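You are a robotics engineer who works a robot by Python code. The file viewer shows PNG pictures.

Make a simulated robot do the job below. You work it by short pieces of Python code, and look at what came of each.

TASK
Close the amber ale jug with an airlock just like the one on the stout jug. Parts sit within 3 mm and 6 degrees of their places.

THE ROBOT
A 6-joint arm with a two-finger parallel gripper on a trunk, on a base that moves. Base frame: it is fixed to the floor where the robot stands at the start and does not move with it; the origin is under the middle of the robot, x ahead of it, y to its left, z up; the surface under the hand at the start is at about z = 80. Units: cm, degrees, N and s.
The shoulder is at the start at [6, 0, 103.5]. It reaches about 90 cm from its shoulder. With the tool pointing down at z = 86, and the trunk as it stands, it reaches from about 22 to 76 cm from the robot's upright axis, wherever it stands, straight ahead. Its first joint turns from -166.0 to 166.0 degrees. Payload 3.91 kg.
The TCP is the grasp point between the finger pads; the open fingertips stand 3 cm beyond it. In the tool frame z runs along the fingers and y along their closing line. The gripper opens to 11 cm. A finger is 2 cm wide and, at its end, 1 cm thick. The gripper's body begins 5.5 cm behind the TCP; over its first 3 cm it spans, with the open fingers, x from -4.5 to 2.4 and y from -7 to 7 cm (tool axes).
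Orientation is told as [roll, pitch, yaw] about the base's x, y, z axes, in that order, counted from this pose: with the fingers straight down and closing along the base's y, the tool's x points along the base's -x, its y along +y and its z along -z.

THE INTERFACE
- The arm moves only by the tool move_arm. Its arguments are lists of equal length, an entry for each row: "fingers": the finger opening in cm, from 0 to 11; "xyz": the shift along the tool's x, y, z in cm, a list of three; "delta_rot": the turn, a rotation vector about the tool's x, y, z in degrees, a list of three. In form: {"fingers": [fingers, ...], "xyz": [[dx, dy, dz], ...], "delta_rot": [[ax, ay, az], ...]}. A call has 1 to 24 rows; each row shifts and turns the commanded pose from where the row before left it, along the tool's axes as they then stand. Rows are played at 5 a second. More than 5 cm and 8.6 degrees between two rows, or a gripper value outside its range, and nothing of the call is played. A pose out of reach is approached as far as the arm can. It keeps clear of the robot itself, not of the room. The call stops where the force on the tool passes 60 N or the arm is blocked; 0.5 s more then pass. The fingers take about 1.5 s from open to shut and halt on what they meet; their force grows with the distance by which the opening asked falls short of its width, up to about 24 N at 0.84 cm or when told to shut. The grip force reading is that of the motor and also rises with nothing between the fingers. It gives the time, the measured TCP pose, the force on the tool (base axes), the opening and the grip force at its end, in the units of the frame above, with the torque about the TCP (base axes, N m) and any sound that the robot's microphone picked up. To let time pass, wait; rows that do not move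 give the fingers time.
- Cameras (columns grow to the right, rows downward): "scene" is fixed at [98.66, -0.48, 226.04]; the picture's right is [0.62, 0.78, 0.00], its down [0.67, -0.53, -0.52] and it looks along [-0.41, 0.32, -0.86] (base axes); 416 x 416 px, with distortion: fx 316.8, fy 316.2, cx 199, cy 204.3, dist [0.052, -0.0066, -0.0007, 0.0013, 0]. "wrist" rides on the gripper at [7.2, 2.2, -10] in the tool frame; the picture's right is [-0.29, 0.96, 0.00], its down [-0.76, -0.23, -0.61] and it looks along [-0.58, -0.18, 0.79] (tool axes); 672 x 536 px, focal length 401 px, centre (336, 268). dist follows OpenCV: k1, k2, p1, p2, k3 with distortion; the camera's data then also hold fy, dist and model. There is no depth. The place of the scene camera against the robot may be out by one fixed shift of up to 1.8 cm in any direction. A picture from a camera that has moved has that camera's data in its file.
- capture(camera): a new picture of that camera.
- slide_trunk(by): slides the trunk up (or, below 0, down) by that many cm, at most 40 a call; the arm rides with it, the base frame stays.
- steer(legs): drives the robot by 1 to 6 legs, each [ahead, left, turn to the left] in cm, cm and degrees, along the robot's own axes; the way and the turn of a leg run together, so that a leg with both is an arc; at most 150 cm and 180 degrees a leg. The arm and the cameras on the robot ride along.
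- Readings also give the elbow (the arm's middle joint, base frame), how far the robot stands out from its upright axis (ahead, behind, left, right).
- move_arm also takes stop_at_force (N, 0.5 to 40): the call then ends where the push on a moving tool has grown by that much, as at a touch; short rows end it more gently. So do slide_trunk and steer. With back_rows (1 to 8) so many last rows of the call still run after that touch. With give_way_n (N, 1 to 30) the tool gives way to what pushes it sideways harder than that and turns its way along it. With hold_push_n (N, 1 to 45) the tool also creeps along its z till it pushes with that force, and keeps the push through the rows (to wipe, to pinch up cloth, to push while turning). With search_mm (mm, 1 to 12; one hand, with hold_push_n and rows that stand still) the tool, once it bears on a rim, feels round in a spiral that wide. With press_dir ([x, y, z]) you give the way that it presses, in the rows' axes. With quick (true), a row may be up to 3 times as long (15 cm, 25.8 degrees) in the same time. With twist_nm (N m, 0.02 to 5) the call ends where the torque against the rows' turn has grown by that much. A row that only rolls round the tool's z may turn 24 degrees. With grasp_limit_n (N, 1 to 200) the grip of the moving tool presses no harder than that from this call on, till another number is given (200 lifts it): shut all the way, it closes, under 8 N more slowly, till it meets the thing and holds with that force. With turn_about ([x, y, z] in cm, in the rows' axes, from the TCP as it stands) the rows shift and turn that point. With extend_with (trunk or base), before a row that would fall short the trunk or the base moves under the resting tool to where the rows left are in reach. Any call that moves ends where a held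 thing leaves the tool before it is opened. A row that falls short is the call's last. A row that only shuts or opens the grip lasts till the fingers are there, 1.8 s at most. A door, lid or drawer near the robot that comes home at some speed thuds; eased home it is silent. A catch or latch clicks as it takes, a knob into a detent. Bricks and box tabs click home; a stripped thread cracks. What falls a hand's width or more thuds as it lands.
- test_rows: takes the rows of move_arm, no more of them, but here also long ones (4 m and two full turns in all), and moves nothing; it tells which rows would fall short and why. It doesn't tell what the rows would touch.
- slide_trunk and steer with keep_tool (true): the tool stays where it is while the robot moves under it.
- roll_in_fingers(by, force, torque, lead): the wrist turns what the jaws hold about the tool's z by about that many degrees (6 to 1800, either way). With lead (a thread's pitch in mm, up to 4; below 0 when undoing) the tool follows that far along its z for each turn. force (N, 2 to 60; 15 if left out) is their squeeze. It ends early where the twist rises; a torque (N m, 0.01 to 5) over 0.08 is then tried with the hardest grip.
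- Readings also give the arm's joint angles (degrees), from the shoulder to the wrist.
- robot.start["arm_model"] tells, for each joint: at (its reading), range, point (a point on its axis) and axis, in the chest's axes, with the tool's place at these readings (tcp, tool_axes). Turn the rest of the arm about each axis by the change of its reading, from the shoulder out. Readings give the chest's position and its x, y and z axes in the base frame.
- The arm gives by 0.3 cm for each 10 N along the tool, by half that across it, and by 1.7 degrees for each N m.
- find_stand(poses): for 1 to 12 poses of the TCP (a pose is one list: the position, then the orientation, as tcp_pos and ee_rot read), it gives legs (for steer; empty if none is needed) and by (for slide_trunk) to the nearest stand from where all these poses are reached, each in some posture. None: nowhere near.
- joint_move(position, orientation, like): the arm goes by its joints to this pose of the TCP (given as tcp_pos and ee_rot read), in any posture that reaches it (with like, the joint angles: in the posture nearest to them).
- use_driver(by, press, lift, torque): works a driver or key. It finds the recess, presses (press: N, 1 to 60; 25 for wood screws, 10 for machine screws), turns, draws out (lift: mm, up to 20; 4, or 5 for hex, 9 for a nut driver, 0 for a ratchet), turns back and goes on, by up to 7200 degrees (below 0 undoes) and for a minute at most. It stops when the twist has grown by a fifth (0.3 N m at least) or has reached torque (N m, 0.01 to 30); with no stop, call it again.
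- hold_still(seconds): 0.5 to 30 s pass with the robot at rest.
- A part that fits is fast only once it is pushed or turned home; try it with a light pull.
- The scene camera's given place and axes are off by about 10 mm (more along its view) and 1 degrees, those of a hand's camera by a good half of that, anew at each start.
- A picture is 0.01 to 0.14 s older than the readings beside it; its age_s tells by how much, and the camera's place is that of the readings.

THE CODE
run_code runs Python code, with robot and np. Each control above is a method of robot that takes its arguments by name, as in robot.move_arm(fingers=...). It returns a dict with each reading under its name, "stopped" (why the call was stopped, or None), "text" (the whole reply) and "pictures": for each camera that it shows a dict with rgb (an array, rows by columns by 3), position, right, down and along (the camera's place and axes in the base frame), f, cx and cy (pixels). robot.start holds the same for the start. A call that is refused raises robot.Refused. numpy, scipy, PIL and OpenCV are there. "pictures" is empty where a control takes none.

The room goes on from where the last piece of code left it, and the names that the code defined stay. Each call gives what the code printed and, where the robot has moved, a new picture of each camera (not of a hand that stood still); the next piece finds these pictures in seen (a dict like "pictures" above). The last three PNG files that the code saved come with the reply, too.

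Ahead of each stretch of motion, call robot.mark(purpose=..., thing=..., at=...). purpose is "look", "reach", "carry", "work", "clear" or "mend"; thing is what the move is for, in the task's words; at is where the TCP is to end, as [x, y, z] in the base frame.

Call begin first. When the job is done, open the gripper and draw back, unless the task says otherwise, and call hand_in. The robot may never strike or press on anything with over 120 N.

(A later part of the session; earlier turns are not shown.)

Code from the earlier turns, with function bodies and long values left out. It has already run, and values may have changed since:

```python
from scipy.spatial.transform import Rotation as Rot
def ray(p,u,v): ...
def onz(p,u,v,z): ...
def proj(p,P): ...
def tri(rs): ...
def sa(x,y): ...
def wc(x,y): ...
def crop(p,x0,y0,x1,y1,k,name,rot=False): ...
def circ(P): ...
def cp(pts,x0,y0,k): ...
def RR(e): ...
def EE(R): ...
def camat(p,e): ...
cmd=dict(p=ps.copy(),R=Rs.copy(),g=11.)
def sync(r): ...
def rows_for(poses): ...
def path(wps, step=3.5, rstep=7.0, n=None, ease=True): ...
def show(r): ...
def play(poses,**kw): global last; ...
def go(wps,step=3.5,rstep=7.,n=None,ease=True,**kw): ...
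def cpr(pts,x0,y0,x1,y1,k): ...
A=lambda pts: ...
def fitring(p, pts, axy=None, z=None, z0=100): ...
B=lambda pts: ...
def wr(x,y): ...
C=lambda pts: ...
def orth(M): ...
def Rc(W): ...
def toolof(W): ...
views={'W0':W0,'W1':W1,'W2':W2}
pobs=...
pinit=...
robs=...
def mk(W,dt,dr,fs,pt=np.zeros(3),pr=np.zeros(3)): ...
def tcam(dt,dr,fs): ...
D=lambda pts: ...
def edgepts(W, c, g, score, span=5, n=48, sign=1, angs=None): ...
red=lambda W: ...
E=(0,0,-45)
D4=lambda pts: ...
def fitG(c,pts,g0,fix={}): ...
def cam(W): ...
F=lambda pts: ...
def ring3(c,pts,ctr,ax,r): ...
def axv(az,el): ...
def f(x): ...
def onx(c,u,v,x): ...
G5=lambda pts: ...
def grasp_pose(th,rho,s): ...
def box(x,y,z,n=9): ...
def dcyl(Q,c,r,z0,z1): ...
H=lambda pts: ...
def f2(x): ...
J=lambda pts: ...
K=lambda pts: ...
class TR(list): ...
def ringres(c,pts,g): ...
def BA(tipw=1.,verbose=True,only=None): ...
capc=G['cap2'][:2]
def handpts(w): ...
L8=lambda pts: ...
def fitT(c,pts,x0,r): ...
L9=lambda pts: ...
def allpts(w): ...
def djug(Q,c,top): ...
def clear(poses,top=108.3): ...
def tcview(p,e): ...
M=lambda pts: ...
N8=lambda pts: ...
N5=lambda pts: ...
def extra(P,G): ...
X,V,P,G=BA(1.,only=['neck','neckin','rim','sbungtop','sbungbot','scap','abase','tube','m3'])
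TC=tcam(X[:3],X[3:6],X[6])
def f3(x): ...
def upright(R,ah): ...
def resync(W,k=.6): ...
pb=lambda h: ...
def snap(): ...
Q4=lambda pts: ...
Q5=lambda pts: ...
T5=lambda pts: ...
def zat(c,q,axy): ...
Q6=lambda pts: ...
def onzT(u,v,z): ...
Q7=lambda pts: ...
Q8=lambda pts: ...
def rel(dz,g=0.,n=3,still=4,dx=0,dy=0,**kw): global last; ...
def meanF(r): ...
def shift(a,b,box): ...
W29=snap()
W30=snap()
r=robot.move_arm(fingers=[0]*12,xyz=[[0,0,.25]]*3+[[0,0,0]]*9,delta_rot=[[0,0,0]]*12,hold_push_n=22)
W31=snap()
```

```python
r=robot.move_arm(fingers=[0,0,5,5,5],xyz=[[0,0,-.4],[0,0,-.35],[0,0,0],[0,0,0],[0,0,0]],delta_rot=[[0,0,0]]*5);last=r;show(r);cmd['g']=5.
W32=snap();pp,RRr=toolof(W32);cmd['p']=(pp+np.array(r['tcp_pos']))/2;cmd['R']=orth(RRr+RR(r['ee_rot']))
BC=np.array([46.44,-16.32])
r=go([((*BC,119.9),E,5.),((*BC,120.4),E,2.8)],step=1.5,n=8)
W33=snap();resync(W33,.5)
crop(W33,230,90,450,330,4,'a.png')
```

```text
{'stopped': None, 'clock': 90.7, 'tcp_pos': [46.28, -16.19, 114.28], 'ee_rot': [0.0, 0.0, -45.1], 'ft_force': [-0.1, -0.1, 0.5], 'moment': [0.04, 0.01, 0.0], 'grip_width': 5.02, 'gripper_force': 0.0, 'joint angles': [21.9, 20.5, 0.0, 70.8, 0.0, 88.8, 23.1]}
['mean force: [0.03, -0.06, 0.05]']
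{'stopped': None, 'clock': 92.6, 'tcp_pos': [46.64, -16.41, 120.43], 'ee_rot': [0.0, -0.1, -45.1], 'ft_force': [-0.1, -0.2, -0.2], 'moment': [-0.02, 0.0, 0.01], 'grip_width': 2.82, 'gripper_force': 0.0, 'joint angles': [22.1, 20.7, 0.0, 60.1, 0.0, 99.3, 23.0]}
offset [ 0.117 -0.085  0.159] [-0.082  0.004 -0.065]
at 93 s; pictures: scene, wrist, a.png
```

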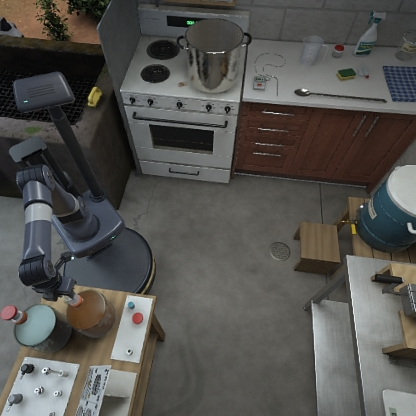

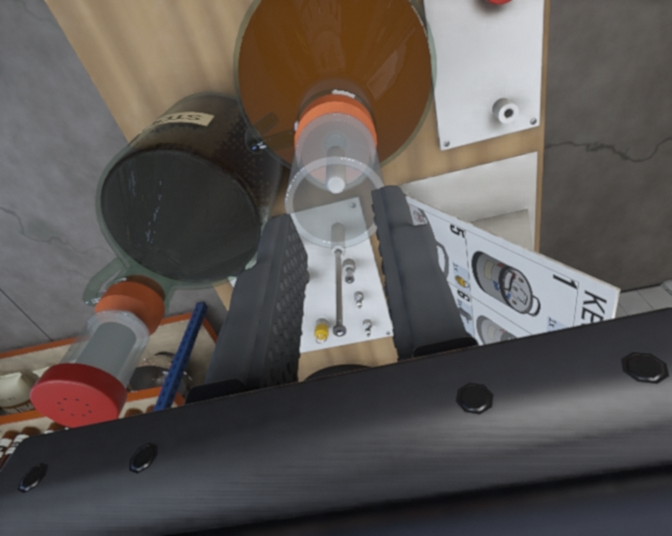

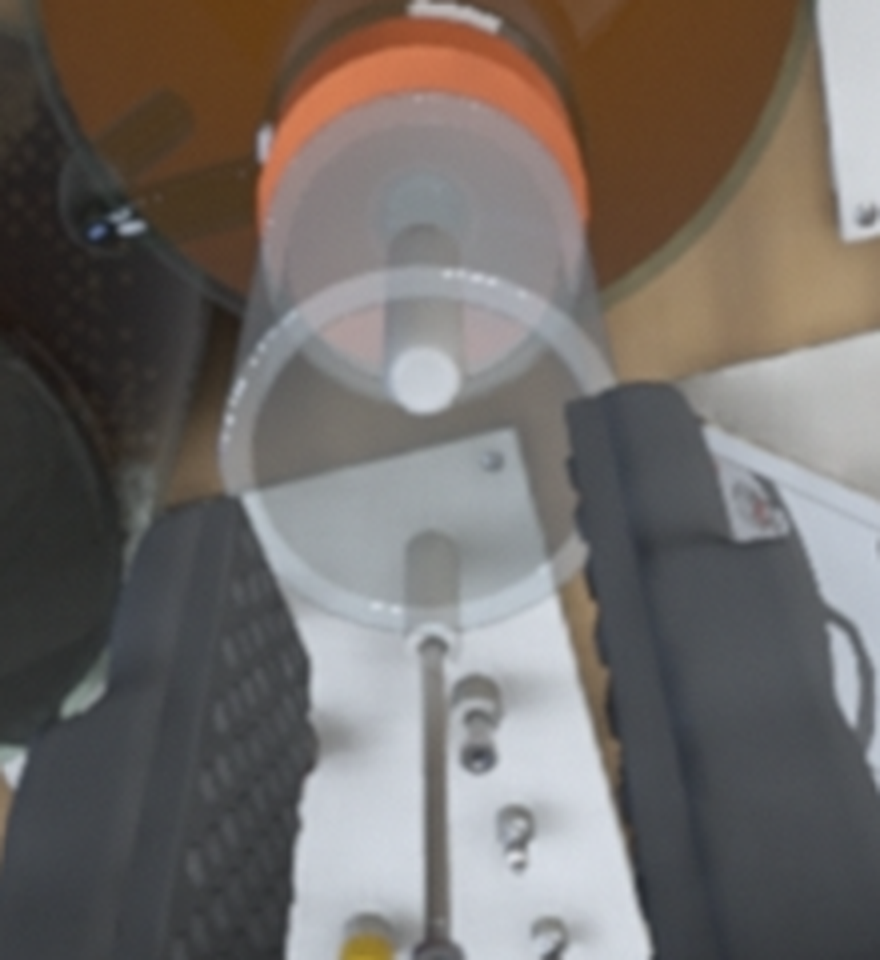

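```python
Q9=lambda pts:cp(pts,230,90,4)
rim33=Q9([(220,455),(240,375),(310,298),(420,265),(520,287),(590,345),(580,570),(520,617),(425,637),(330,612)])
print(fitG(cam(W33),rim33,(*BC,116.7,1.94),{3:1.945}),fitG(TC,rim33,(0,0,3.7,1.94),{3:1.945}))
r=go([((*BC,120.1),E,2.8),((*BC,117.6),E,2.8)],step=.25,ease=False,stop_at_force=32)
W34=snap();print(toolof(W34)[0],EE(toolof(W34)[1]))
```

```text
(array([ 46.458, -16.311, 116.891,   1.945]), np.float64(0.43925070994932097)) (array([ 0.138, -0.002,  3.673,  1.945]), np.float64(0.4360137126601974))
{'stopped': "stopped in row 12: the force on the tool changed by as much as was asked; the commanded pose now lies on the row's line, as far along as the tool got", 'clock': 95.5, 'tcp_pos': [46.7, -16.3, 119.54], 'ee_rot': [0.3, -0.2, -44.9], 'ft_force': [0.1, 0.0, 2.8], 'moment': [-0.04, 0.01, 0.01], 'grip_width': 2.81, 'gripper_force': 0.4, 'joint angles': [22.0, 20.5, 0.0, 62.0, 0.1, 97.3, 23.1]}
["stopped in row 12: the force on the tool changed by as much as was asked; the commanded pose now lies on the row's line, as far along as the tool got"]
[ 46.598 -16.479 119.484] [  0.062  -0.37  -44.922]
at 95 s; pictures: scene, wrist
```

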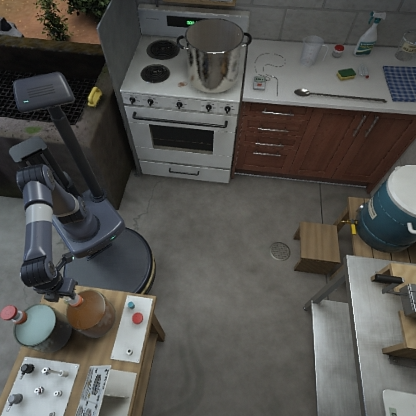

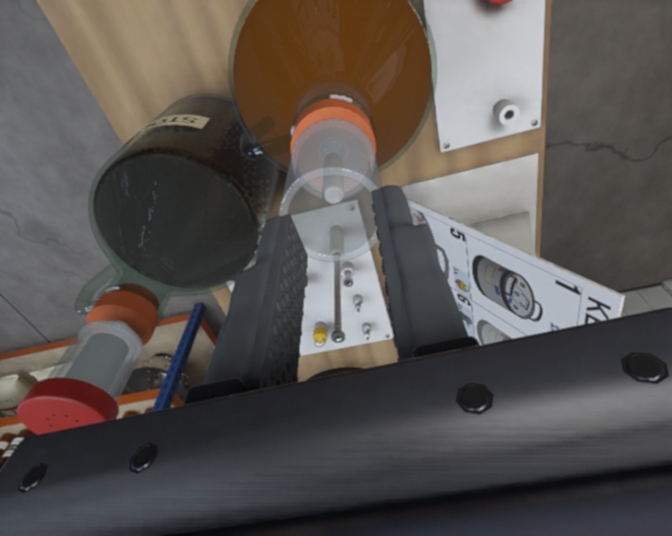

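```python
pp,RRr=toolof(W34);cmd['p']=(pp+np.array(last['tcp_pos']))/2;cmd['R']=orth(RRr+RR(last['ee_rot']));cmd['g']=2.8
BC=np.array([46.45,-16.32])
robot.mark(purpose='mend',thing='bung',at=[46.45,-16.32,111.85])
q=np.array([*BC,120.0]);Rv=RR(E)
ps_=[(q,Rv,2.8),(q,Rv,5.2),(q,Rv,5.2)]
p0=cmd['p'].copy();R0_=cmd['R'].copy();cmd['p']=q;cmd['R']=Rv;cmd['g']=5.2
ps_+=path([((*BC,113.5),E,5.2)],step=1.8);cmd['p']=p0;cmd['R']=R0_
r=play(ps_);W35=snap();resync(W35,.6)
r=go([((*BC,111.85),E,5.2)],step=.4,ease=False,stop_at_force=5)
W36=snap();print(toolof(W36)[0],EE(toolof(W36)[1]))
crop(W36,220,120,460,390,4,'a.png')
```

```text
{'stopped': None, 'clock': 97.8, 'tcp_pos': [46.26, -16.19, 113.45], 'ee_rot': [-0.5, 0.3, -45.1], 'ft_force': [-0.6, -0.1, -0.7], 'moment': [0.01, -0.02, 0.01], 'grip_width': 5.22, 'gripper_force': 0.1, 'joint angles': [21.9, 20.7, 0.0, 72.1, -0.2, 87.6, 23.2]}
offset [-0.251  0.03  -0.098] [-0.115  0.514 -0.053]
{'stopped': None, 'clock': 99.0, 'tcp_pos': [46.41, -16.25, 112.01], 'ee_rot': [-0.5, 0.3, -45.1], 'ft_force': [0.2, 0.7, 0.2], 'moment': [0.01, 0.02, -0.03], 'grip_width': 5.22, 'gripper_force': 0.0, 'joint angles': [21.8, 21.3, 0.0, 74.0, -0.2, 85.2, 23.2]}
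[ 46.329 -16.249 111.832] [ -0.448   0.205 -45.051]
at 99 s; pictures: scene, wrist, a.png
```

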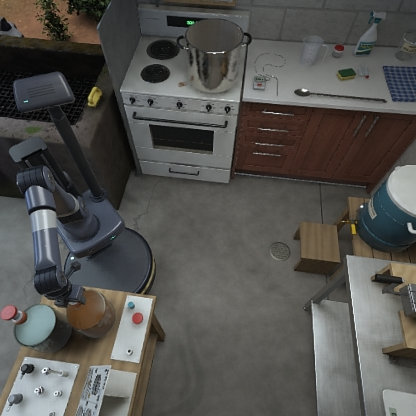

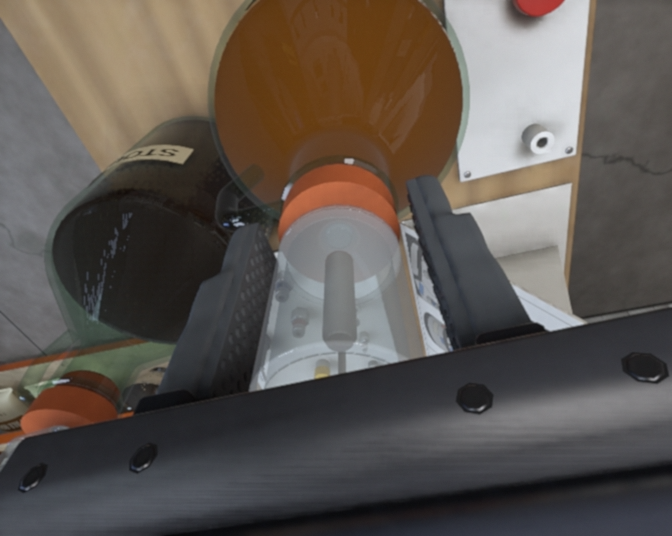

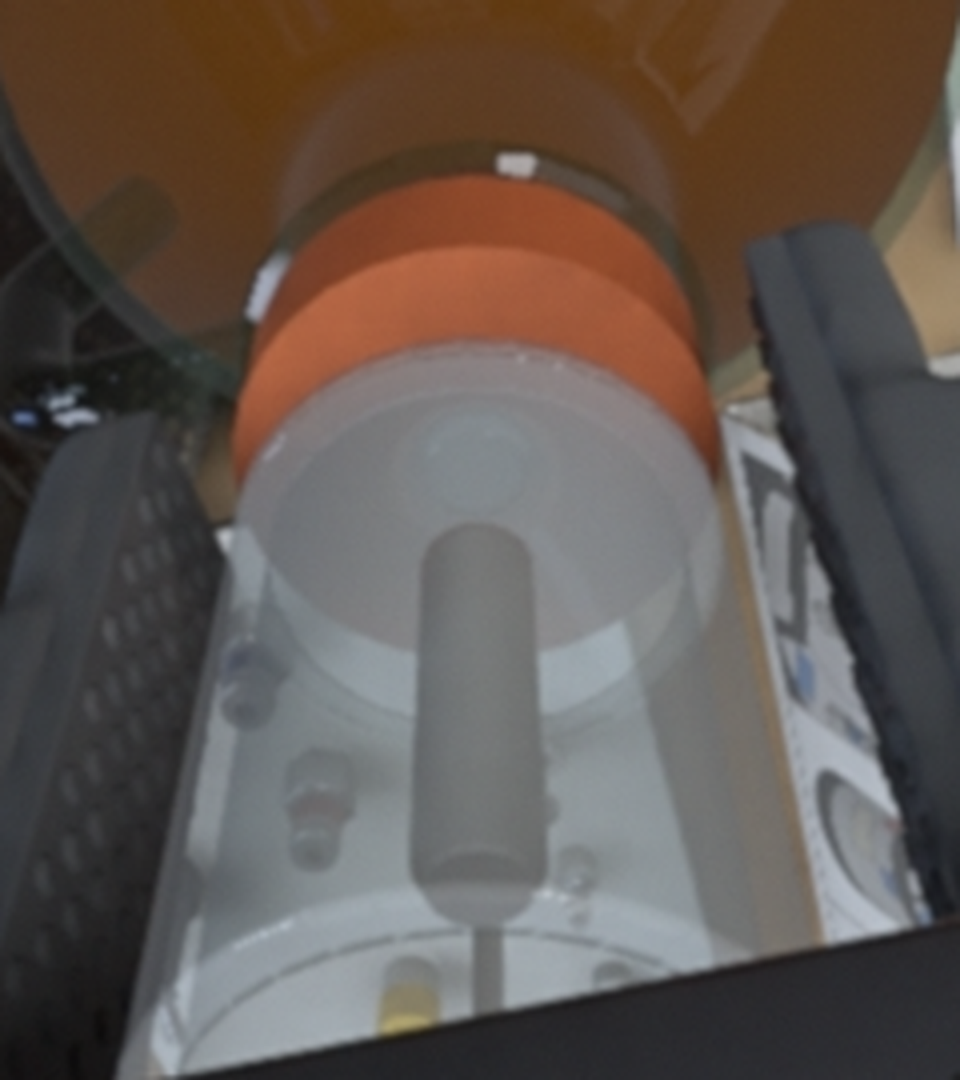

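```python
QA=lambda pts:cp(pts,220,120,4)
top36=QA([(234,460),(245,390),(300,310),(380,263),(478,246),(570,260),(650,308),(705,385),(720,450)])
bot36=QA([(290,272),(340,220),(410,184),(478,174),(550,185),(620,222),(670,280)])
g1=fitG(TC,top36,(0,0,2,2.09),{3:2.10});g2=fitG(TC,bot36,(0,0,3.4,2.09),{2:g1[0][2]+1.42});print(g1,g2,fitG(cam(W36),top36,(*BC,110,2.09),{3:2.10}))
dxy=np.clip(g1[0][:2]-[0,-.03],-.2,.2);print(dxy)
dz=float(np.clip(g1[0][2]-1.75,0,.25))
r=robot.move_arm(fingers=[5.2,5.2,0],xyz=[[float(dxy[0]),float(dxy[1]),dz],[0,0,0],[0,0,0]],delta_rot=[[0,0,0]]*3);last=r;show(r);cmd['g']=0.
r=robot.move_arm(fingers=[0]*10,xyz=[[0,0,0]]*10,delta_rot=[[0,0,0]]*10,hold_push_n=20);last=r;show(r)
W37=snap();print(toolof(W37)[0],EE(toolof(W37)[1]))
crop(W37,220,120,460,390,4,'a.png')
```

```text
(array([-0.131,  0.001,  1.854,  2.1  ]), np.float64(0.19793850086938353)) (array([-0.028,  0.06 ,  3.274,  1.997]), np.float64(0.09002872528647429)) (array([ 46.407, -16.346, 109.98 ,   2.1  ]), np.float64(0.17222049459933647))
[-0.131  0.031]
{'stopped': None, 'clock': 100.5, 'tcp_pos': [46.54, -16.25, 111.74], 'ee_rot': [0.0, 0.3, -45.0], 'ft_force': [1.8, -2.2, 1.7], 'moment': [-0.06, 0.0, 0.04], 'grip_width': 4.04, 'gripper_force': 23.6, 'joint angles': [22.0, 21.5, 0.0, 73.9, 0.1, 84.8, 23.0]}
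['mean force: [0.5, -0.32, 0.54]']
{'stopped': None, 'clock': 102.7, 'tcp_pos': [46.55, -16.26, 111.72], 'ee_rot': [0.1, -0.1, -45.1], 'ft_force': [1.2, -1.7, 21.2], 'moment': [-0.02, 0.02, -0.13], 'grip_width': 4.04, 'gripper_force': 24.2, 'joint angles': [22.0, 21.4, 0.0, 74.1, 0.1, 84.3, 23.3]}
['mean force: [0.73, -2.2, 17.89]', 'heard: snap']
[ 46.461 -16.283 111.679] [  0.068  -0.335 -45.214]
at 103 s; pictures: scene, wrist, a.png
```

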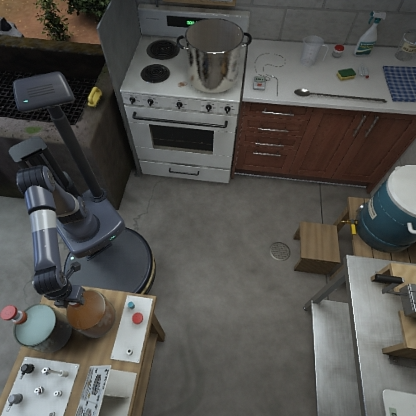

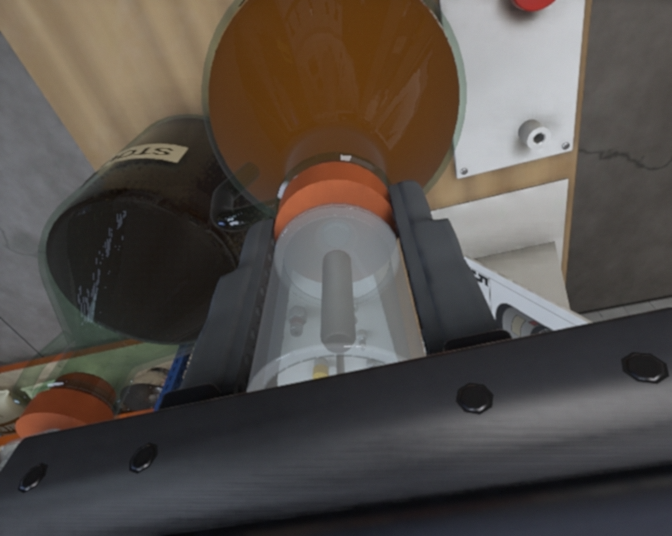

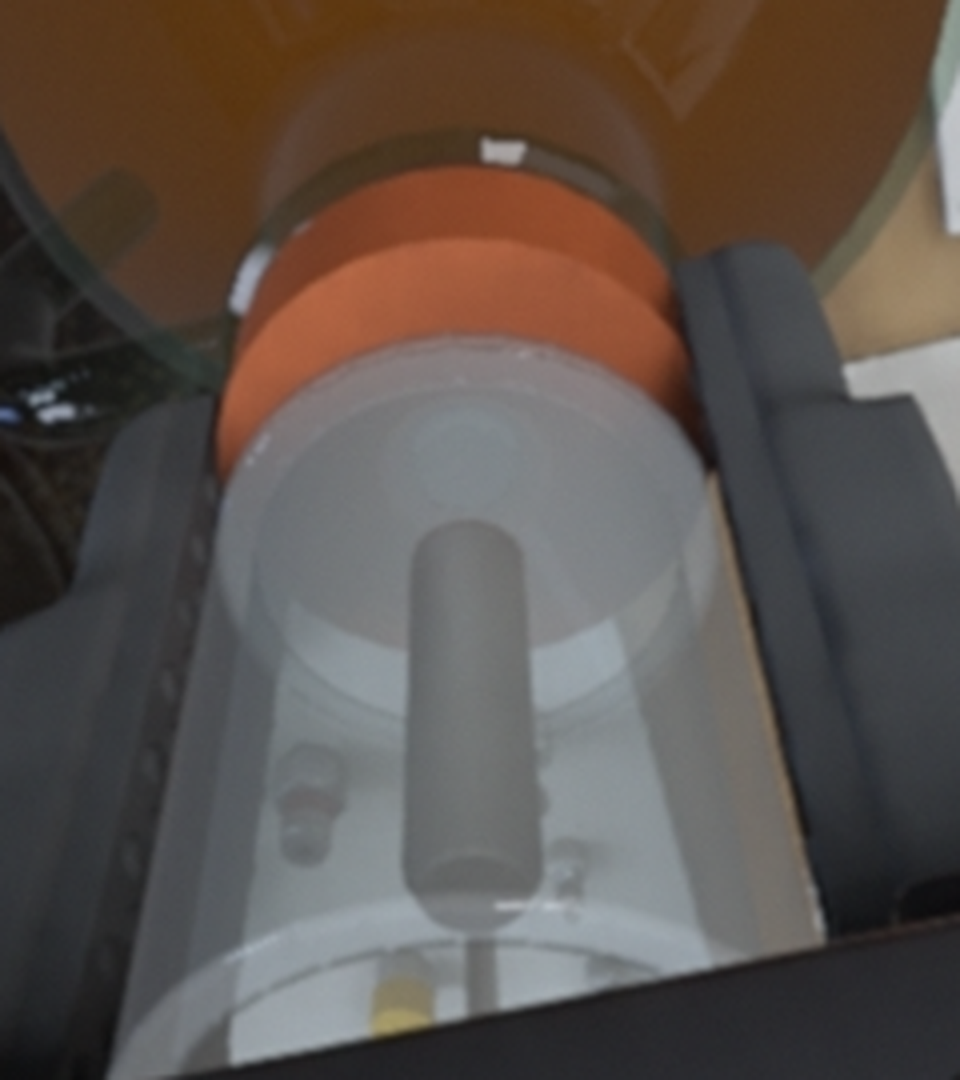

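```python
robot.mark(purpose='clear',thing='bung',at=[46.45,-16.32,121.5])
r=robot.move_arm(fingers=[0,0,5.4,5.4],xyz=[[0,0,-.4],[0,0,-.32],[0,0,0],[0,0,-.3]],delta_rot=[[0,0,0]]*4);last=r;show(r);cmd['g']=5.4
W38=snap();pp,RRr=toolof(W38);cmd['p']=(pp+np.array(r['tcp_pos']))/2;cmd['R']=orth(RRr+RR(r['ee_rot']))
print(G['flb'],G['flt'],G['cap2'])
FL=np.array([52.0,-1.85])
for yaw in(-60,-70,-80,-90,-100,-110):
    Q=allpts(4.6)@RR((0,0,yaw)).T+[*FL,85.8];print(yaw,djug(Q,BC,117).round(1),dcyl(Q,capc,2.28,80,82.9).round(2))
```

```text
{'stopped': None, 'clock': 104.0, 'tcp_pos': [46.52, -16.48, 111.82], 'ee_rot': [0.1, 0.1, -44.7], 'ft_force': [0.0, -0.9, 0.1], 'moment': [0.01, 0.01, -0.01], 'grip_width': 5.4, 'gripper_force': 0.1, 'joint angles': [22.1, 21.4, 0.0, 73.8, 0.1, 84.9, 22.6]}
[52.111 -1.757 80.601  1.386] [52.107 -1.76  84.64   1.385] [57.814 -2.875 82.941  2.271]
-60 -0.7 0.79
-70 -0.2 0.45
-80 0.9 0.33
-90 2.0 0.35
-100 2.8 0.41
-110 2.8 0.38
at 104 s; pictures: scene, wrist
```

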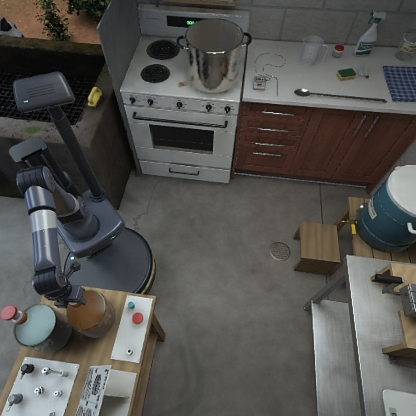

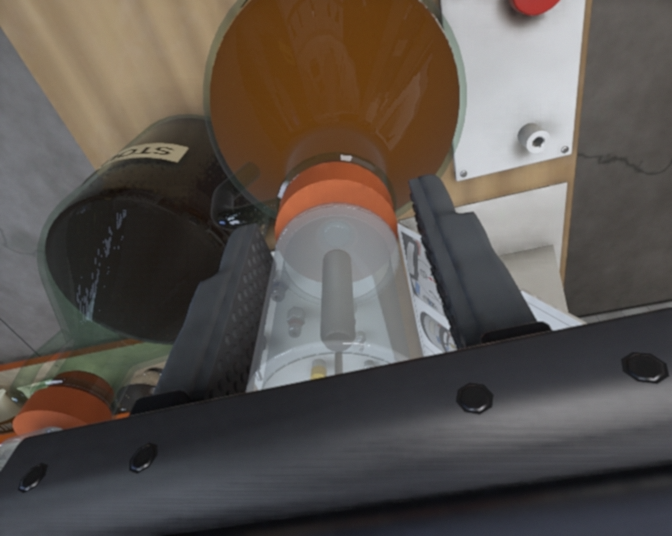

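```python
FL=np.array([52.1,-1.77]);E3=(0,0,-105)
p0=cmd['p'].copy();R0_=cmd['R'].copy()
head=[(np.array([*BC,z]),RR(E),5.4) for z in(113,115,117.5,120)]
cmd['p']=head[-1][0];cmd['R']=head[-1][1]
tail=path([((47,-14.8,122.3),(0,0,-50),5.4),((50.5,-5,119),(0,0,-80),5),((52.1,-1.2,105),E3,4.6),((*FL,91),E3,4.6)],step=3.6,ease=False)
cmd['p']=p0;cmd['R']=R0_;ps_=head+tail
clear(ps_[5:],116.8);t=robot.test_rows(**rows_for(ps_))['text'];print(len(ps_),t)
if 'every row' in t:
    robot.mark(purpose='reach',thing='airlock float',at=[52.1,-1.77,85.7])
    r=play(ps_);W39=snap();resync(W39,.6);crop(W39,240,100,440,290,5,'a.png')
```

```text
min clear amber,stout,card,body,mat [ 2.8 16.6 16.5 10.4  7.7] [12  0 12 12 12]
18 every row is in reach
{'stopped': None, 'clock': 108.2, 'tcp_pos': [52.12, -1.59, 91.05], 'ee_rot': [-0.3, -0.1, -105.4], 'ft_force': [0.8, -0.2, -0.3], 'moment': [0.01, 0.01, 0.0], 'grip_width': 4.59, 'gripper_force': 0.1, 'joint angles': [2.0, 39.1, 0.0, 86.7, 0.0, 54.5, 103.5]}
offset [-0.061  0.166 -0.097] [ 0.014  0.351 -0.473]
at 108 s; pictures: scene, wrist, a.png
```

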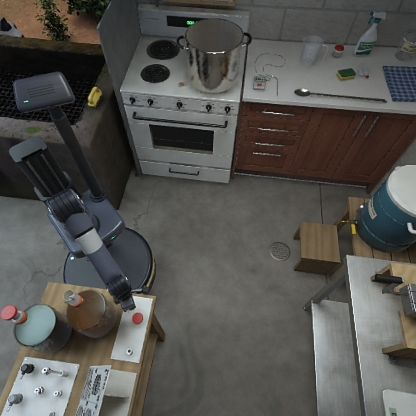

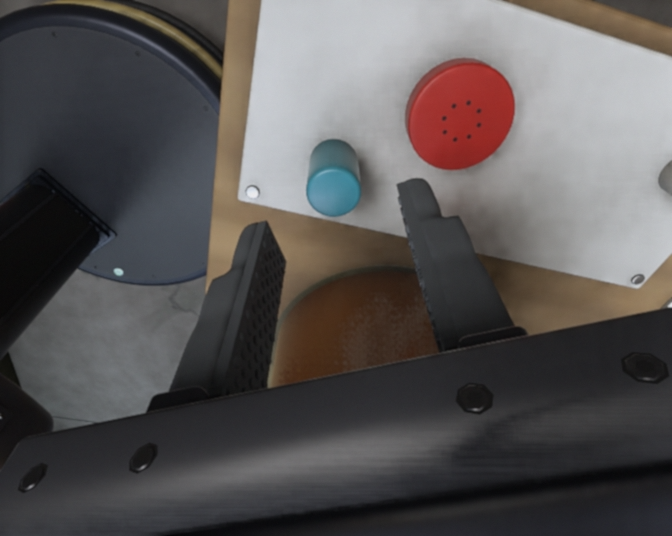

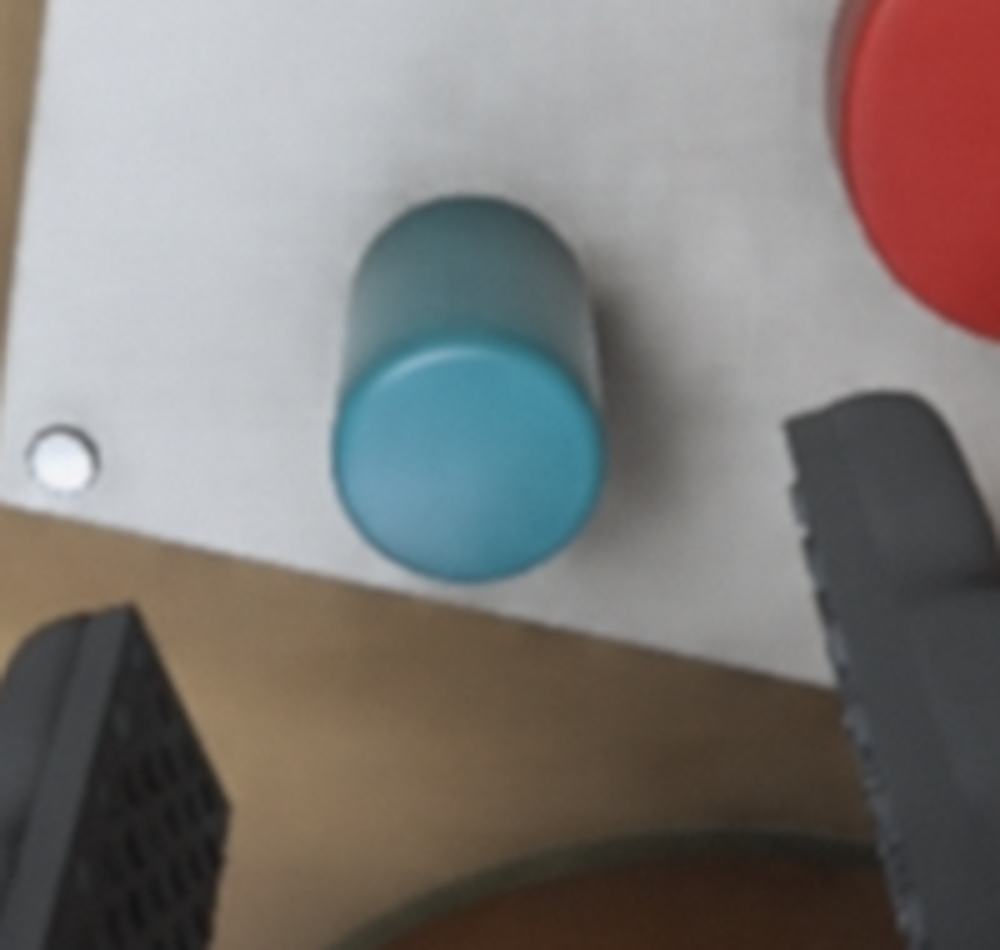

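```python
QB=lambda pts:cp(pts,240,100,5)
flt39=QB([(332,460),(345,405),(395,352),(465,332),(540,352),(590,400),(607,460),(590,520),(540,565),(468,584),(395,563),(348,517)])
flb39=QB([(352,290),(378,240),(420,208),(470,196),(520,208),(560,242),(585,290)])
views['W39']=W39
robs['flt']+=[('W39',flt39)];robs['flb']+=[('W39',flb39)]
crop(W39,395,45,530,185,7,'a.png')
sub=W39['rgb'][90:150,435:490,0].astype(float)
from scipy import ndimage as ndi
dk=ndi.gaussian_filter(sub,3)-ndi.gaussian_filter(sub,.8);lab,nn=ndi.label(dk>dk.max()*.45);cs=np.array(ndi.center_of_mass(dk,lab,range(1,nn+1)))[:,::-1]+[435,90];print(nn,cs.mean(0))
pobs['capc2']=[('W39',cs.mean(0)),('W7',K([(1033,581)])[0])];pinit['capc2']=(57.8,-2.9,82.95)
pobs['s4']+=[('W39',(637.5,279))];pobs['m4']+=[('W39',(637,289.5))]
ex3=extra
def extra(P,G): return ex3(P,G)+list((P['capc2']-G['cap2'][:3])/.04)
for k in('W19','W20'): views.pop(k)
robs.pop('abung');robs.pop('abung0')
Xo,Po,Go=X.copy(),dict(P),dict(G)
X,V,P,G=BA(1.,only=['flt','flb','cap2','cap2b','capc2','neck','m3','rim']);print(X[15:15+6*len(views)].reshape(-1,6)[-1])
```

```text
8 [461.218 120.999]
cost 157.91087651500578 404
mount [-0.101 -0.127  0.126 -0.55   0.626  0.159  0.   ] [0.051 0.036 0.114 0.1   0.126 0.12  0.003] scene [-0.801 -0.735 -0.795  0.339  0.228 -0.242] tip [-0.052 -0.529]
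m3 [ 72.334 -11.854  80.737] [0.065 0.067 0.091]
capc2 [57.785 -2.812 82.929] [0.051 0.052 0.088]
rim [ 66.717 -12.411  90.021   1.938] [0.048 0.054 0.104 0.011]
neck [ 46.521 -16.311 108.497   2.206] [0.047 0.045 0.1   0.012]
cap2 [57.799 -2.836 82.915  2.268] [0.053 0.052 0.085 0.017]
cap2b [57.8   -2.838 81.711  2.268] [0.055 0.055 0.086 0.024]
flb [51.597 -2.081 80.517  1.176] [0.066 0.057 0.104 0.022]
flt [51.62  -2.048 84.485  1.219] [0.064 0.052 0.094 0.012]
[ 0.074  0.016  0.021  0.067 -0.122  0.042]
at 108 s; pictures: a.png
```

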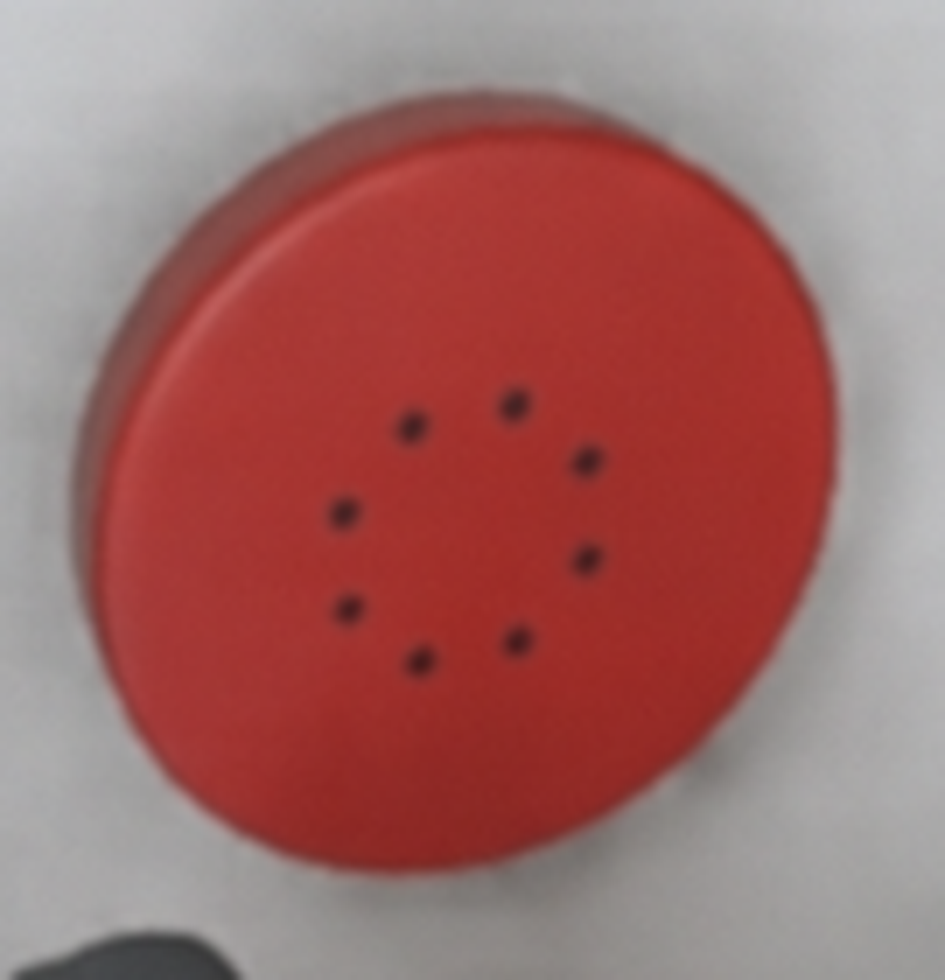

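```python
TC=tcam(X[:3],X[3:6],X[6])
pp,RRr=toolof(W39);dv=X[15:15+6*len(views)].reshape(-1,6)[-1];cmd['p']=pp+dv[:3];cmd['R']=Rot.from_rotvec(np.radians(dv[3:])).as_matrix()@RRr
FL=np.array([51.61,-2.06])
r=go([((*FL,88),E3,4.0),((*FL,85.6),E3,3.8)],step=1.5,stop_at_force=6)
if not r['stopped']:
    r=play([(cmd['p'],cmd['R'],0.)])
    W40=snap();print(toolof(W40)[0],EE(toolof(W40)[1]));crop(W40,240,120,440,320,5,'a.png')
```

```text
{'stopped': None, 'clock': 110.8, 'tcp_pos': [51.43, -1.92, 85.6], 'ee_rot': [0.0, -0.1, -104.9], 'ft_force': [-0.4, 0.3, -0.1], 'moment': [0.0, 0.03, 0.01], 'grip_width': 3.87, 'gripper_force': 0.0, 'joint angles': [2.4, 44.2, 0.0, 89.5, -0.1, 46.2, 102.5]}
{'stopped': None, 'clock': 111.3, 'tcp_pos': [51.44, -1.96, 85.64], 'ee_rot': [0.0, -0.1, -104.9], 'ft_force': [0.6, 0.4, 0.6], 'moment': [0.02, -0.03, 0.01], 'grip_width': 2.43, 'gripper_force': 24.0, 'joint angles': [2.5, 44.2, 0.0, 89.5, -0.1, 46.3, 102.5]}
['mean force: [-0.08, -0.22, -0.23]']
[51.443 -1.959 85.724] [  -0.174   -0.216 -105.   ]
at 111 s; pictures: scene, wrist, a.png
```

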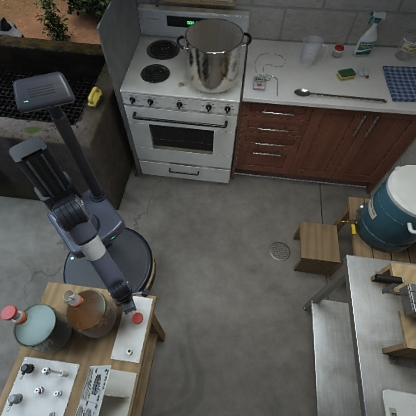

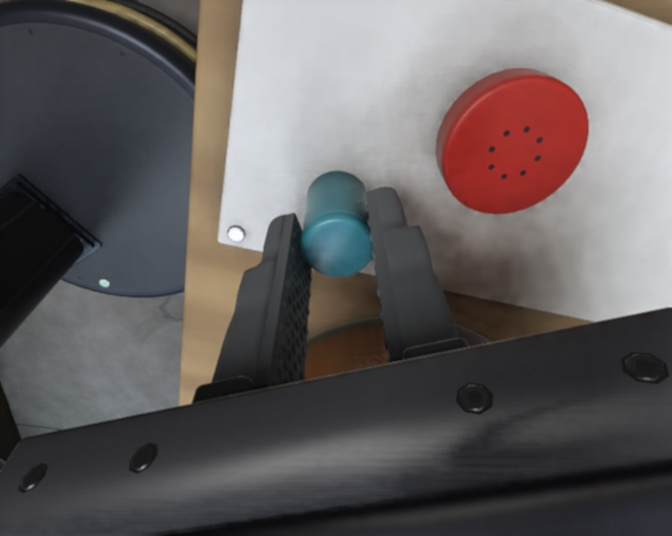

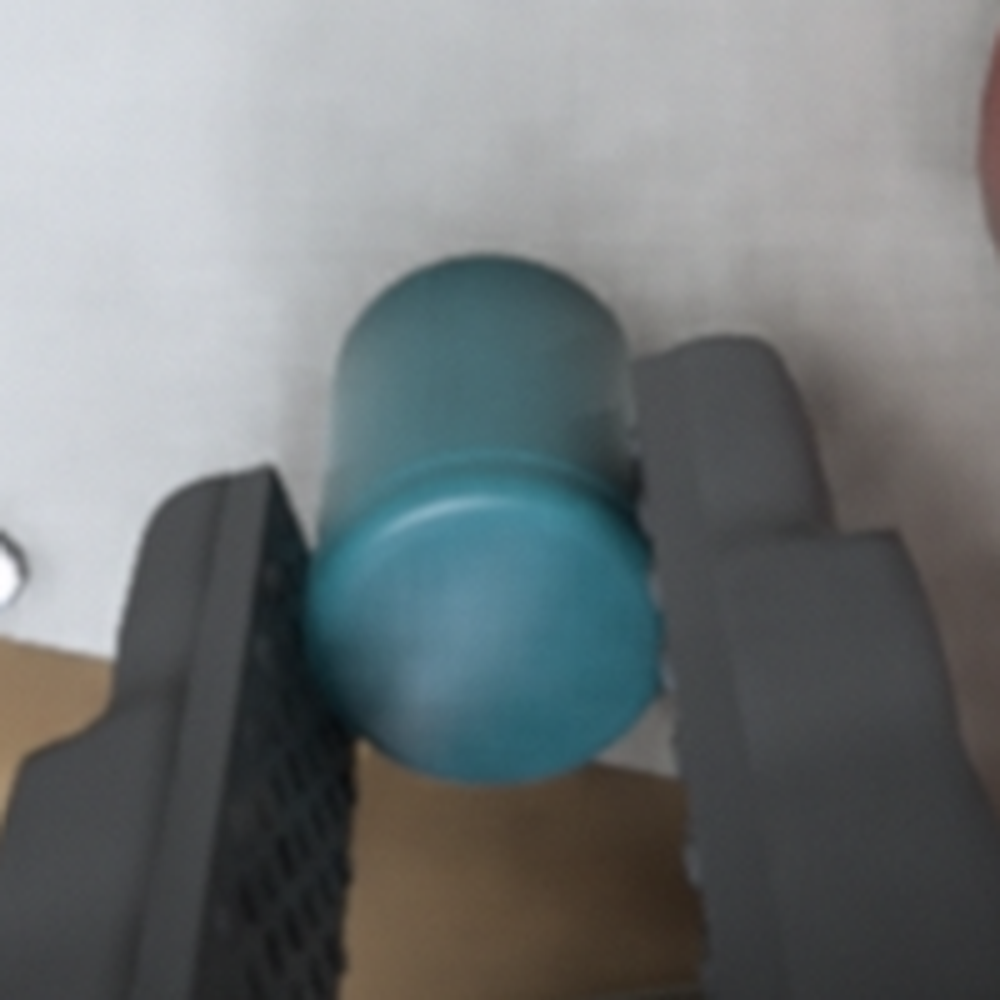

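```python
QC=lambda pts:cp(pts,240,120,5)
ft=fitG(TC,QC([(305,625),(330,560),(400,497),(485,478),(570,495),(640,555),(665,630),(640,705),(570,768),(485,787),(400,768),(335,710)]),(0,0,1.1,1.22),{3:1.235});print(ft)
print(fitG(TC,QC([(338,370),(365,310),(420,268),(485,253),(550,268),(600,305),(630,360)]),(0,0,5,1.22),{2:ft[0][2]+3.95}))
resync(W40,.6)
robot.mark(purpose='carry',thing='airlock float',at=[46.45,-16.32,120.0])
ps_=path([((51.5,-1.9,91),E3,0),((51.7,-1.8,104),E3,0),((50.5,-5.5,119),E3,0),((48,-12,124.8),E3,0),((*BC,124),E3,0)],step=2.9)
clear(ps_,116.8);print(len(ps_),min(djug(np.array([p-[0,0,5.1]]),BC,116.8) for p,_,_ in ps_))
t=robot.test_rows(**rows_for(ps_))['text'];print(t)
if 'every row' in t:
    r=play(ps_);W41=snap();resync(W41,.6);crop(W41,240,70,440,320,4,'a.png')
```

```text
(array([-0.242, -0.108,  1.445,  1.235]), np.float64(0.5271279751015122))
(array([-0.384, -0.128,  5.395,  1.25 ]), np.float64(0.11397224695885239))
offset [-0.167  0.101  0.124] [-0.164  0.224  0.   ]
min clear amber,stout,card,body,mat [ 2.4 16.3 16.8  9.   4. ] [ 0 19  2  0  0]
20 2.8970570960670328
every row is in reach
{'stopped': None, 'clock': 115.8, 'tcp_pos': [46.32, -16.35, 123.98], 'ee_rot': [0.0, -0.1, -104.9], 'ft_force': [0.1, 0.2, 0.1], 'moment': [-0.01, 0.0, -0.03], 'grip_width': 2.4, 'gripper_force': 23.5, 'joint angles': [22.1, 21.1, 0.0, 53.4, -0.1, 105.5, 82.8]}
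offset [-0.076 -0.105  0.113] [-0.085  0.055  0.007]
at 116 s; pictures: scene, wrist, a.png
```

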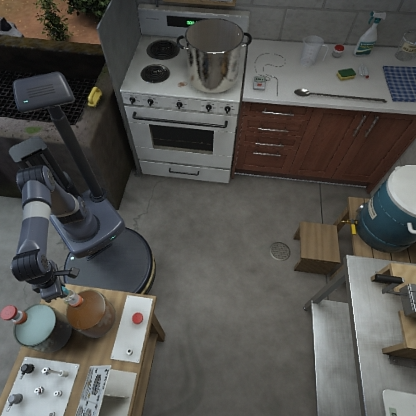

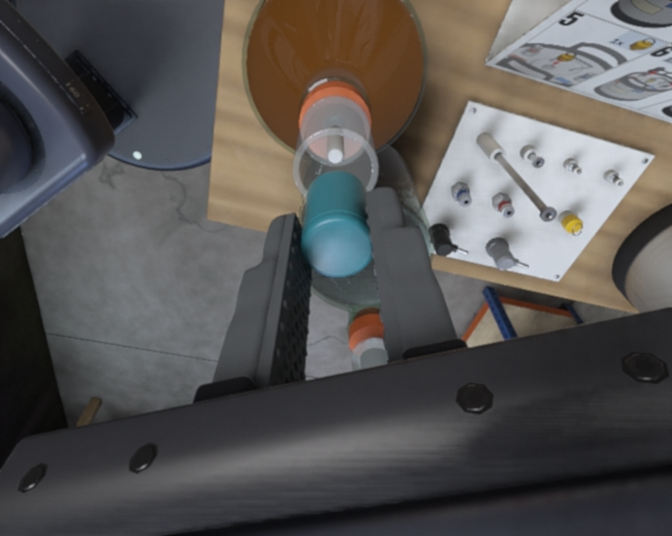

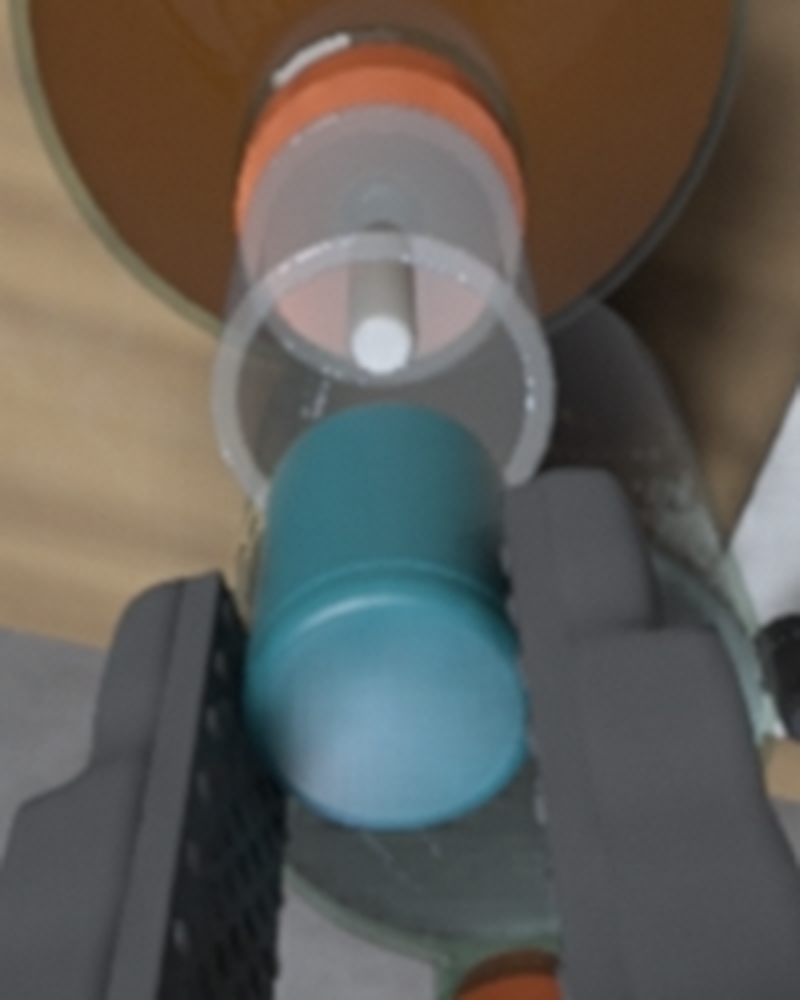

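```python
QD=lambda pts:cp(pts,240,70,4)
rim41=QD([(212,400),(232,320),(295,253),(383,228),(470,250),(535,315),(556,395),(540,465),(228,470),(255,510)])
pp,RRr=toolof(W41)
gr=fitG(TC,rim41,(0,0,7.2,1.94),{2:pp[2]-116.75});print(gr,fitG(cam(W41),rim41,(*BC,116.75,1.94),{2:116.75}))
fb=fitG(TC,QD([(270,490),(292,450),(336,415),(388,402),(440,414),(480,444),(502,485)]),(0,0,5,1.22),{2:5.1});print(fb)
off=RRr@np.r_[gr[0][:2]-fb[0][:2],0];off[2]=0;print(off)
p0=cmd['p'].copy();tgt=p0+np.clip(off,-.3,.3)*.9;
r=go([((*tgt[:2],122.8),E3,0),((*tgt[:2],119.85),E3,0)],step=.6,stop_at_force=4)
W42=snap();print(toolof(W42)[0]);crop(W42,240,90,440,320,4,'a.png')
```

```text
(array([-0.001, -0.043,  7.363,  1.976]), np.float64(0.42174965515254315)) (array([ 46.325, -16.426, 116.75 ,   1.976]), np.float64(0.42804053493037686))
(array([-0.242, -0.09 ,  5.1  ,  1.225]), np.float64(0.24827229398364734))
[0.108 0.22  0.   ]
{'stopped': None, 'clock': 118.0, 'tcp_pos': [46.46, -16.15, 119.84], 'ee_rot': [0.0, -0.1, -104.9], 'ft_force': [1.2, 0.9, -0.2], 'moment': [-0.04, 0.02, 0.03], 'grip_width': 2.4, 'gripper_force': 23.9, 'joint angles': [21.8, 20.4, 0.0, 61.6, -0.1, 98.0, 83.1]}
[ 46.469 -16.362 119.689]
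at 118 s; pictures: scene, wrist, a.png
```

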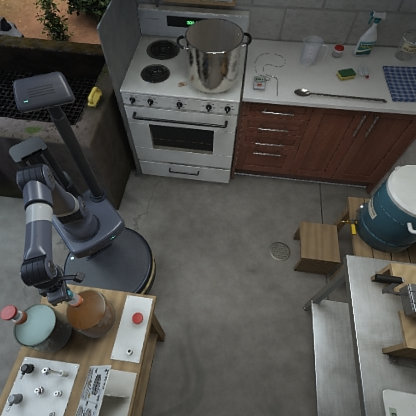

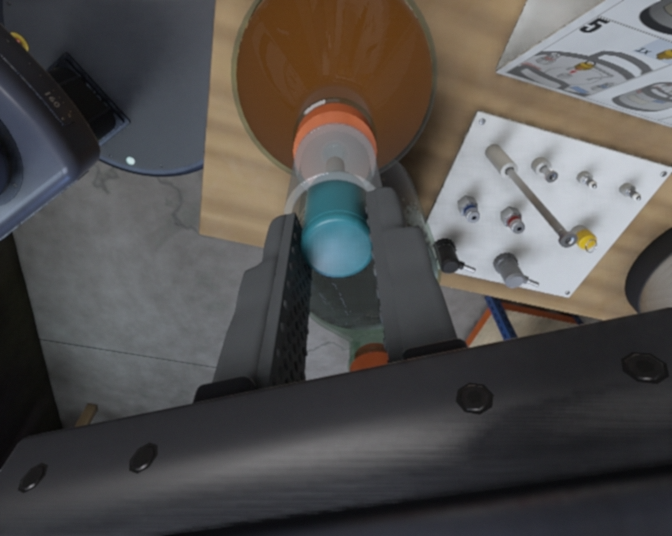

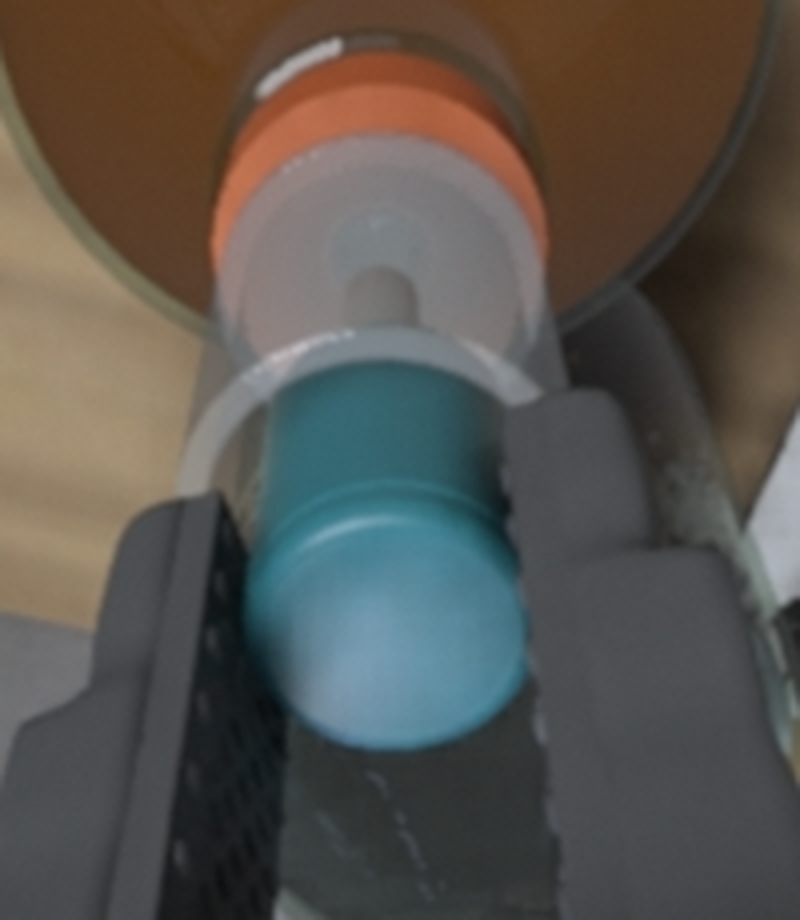

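```python
robot.mark(purpose='clear',thing='airlock float',at=[46.6,-15.5,122.5])
p0=cmd['p'].copy();Rv=cmd['R'].copy()
r=play([(p0,Rv,2.9),(p0,Rv,2.9),(p0+[0,0,.6],Rv,3.6),(p0+[0,.2,1.6],Rv,4.8),(p0+[.2,.8,2.6],Rv,6.0)])
W43=snap();print(toolof(W43)[0]);crop(W43,260,70,420,290,5,'a.png')
```

```text
{'stopped': None, 'clock': 119.7, 'tcp_pos': [46.63, -15.52, 122.45], 'ee_rot': [0.1, 0.3, -104.9], 'ft_force': [0.2, -0.8, 0.3], 'moment': [0.0, -0.03, -0.02], 'grip_width': 5.97, 'gripper_force': 0.0, 'joint angles': [21.0, 20.5, 0.0, 56.9, 0.3, 102.4, 84.0]}
[ 46.673 -15.488 122.385]
at 120 s; pictures: scene, wrist, a.png
```

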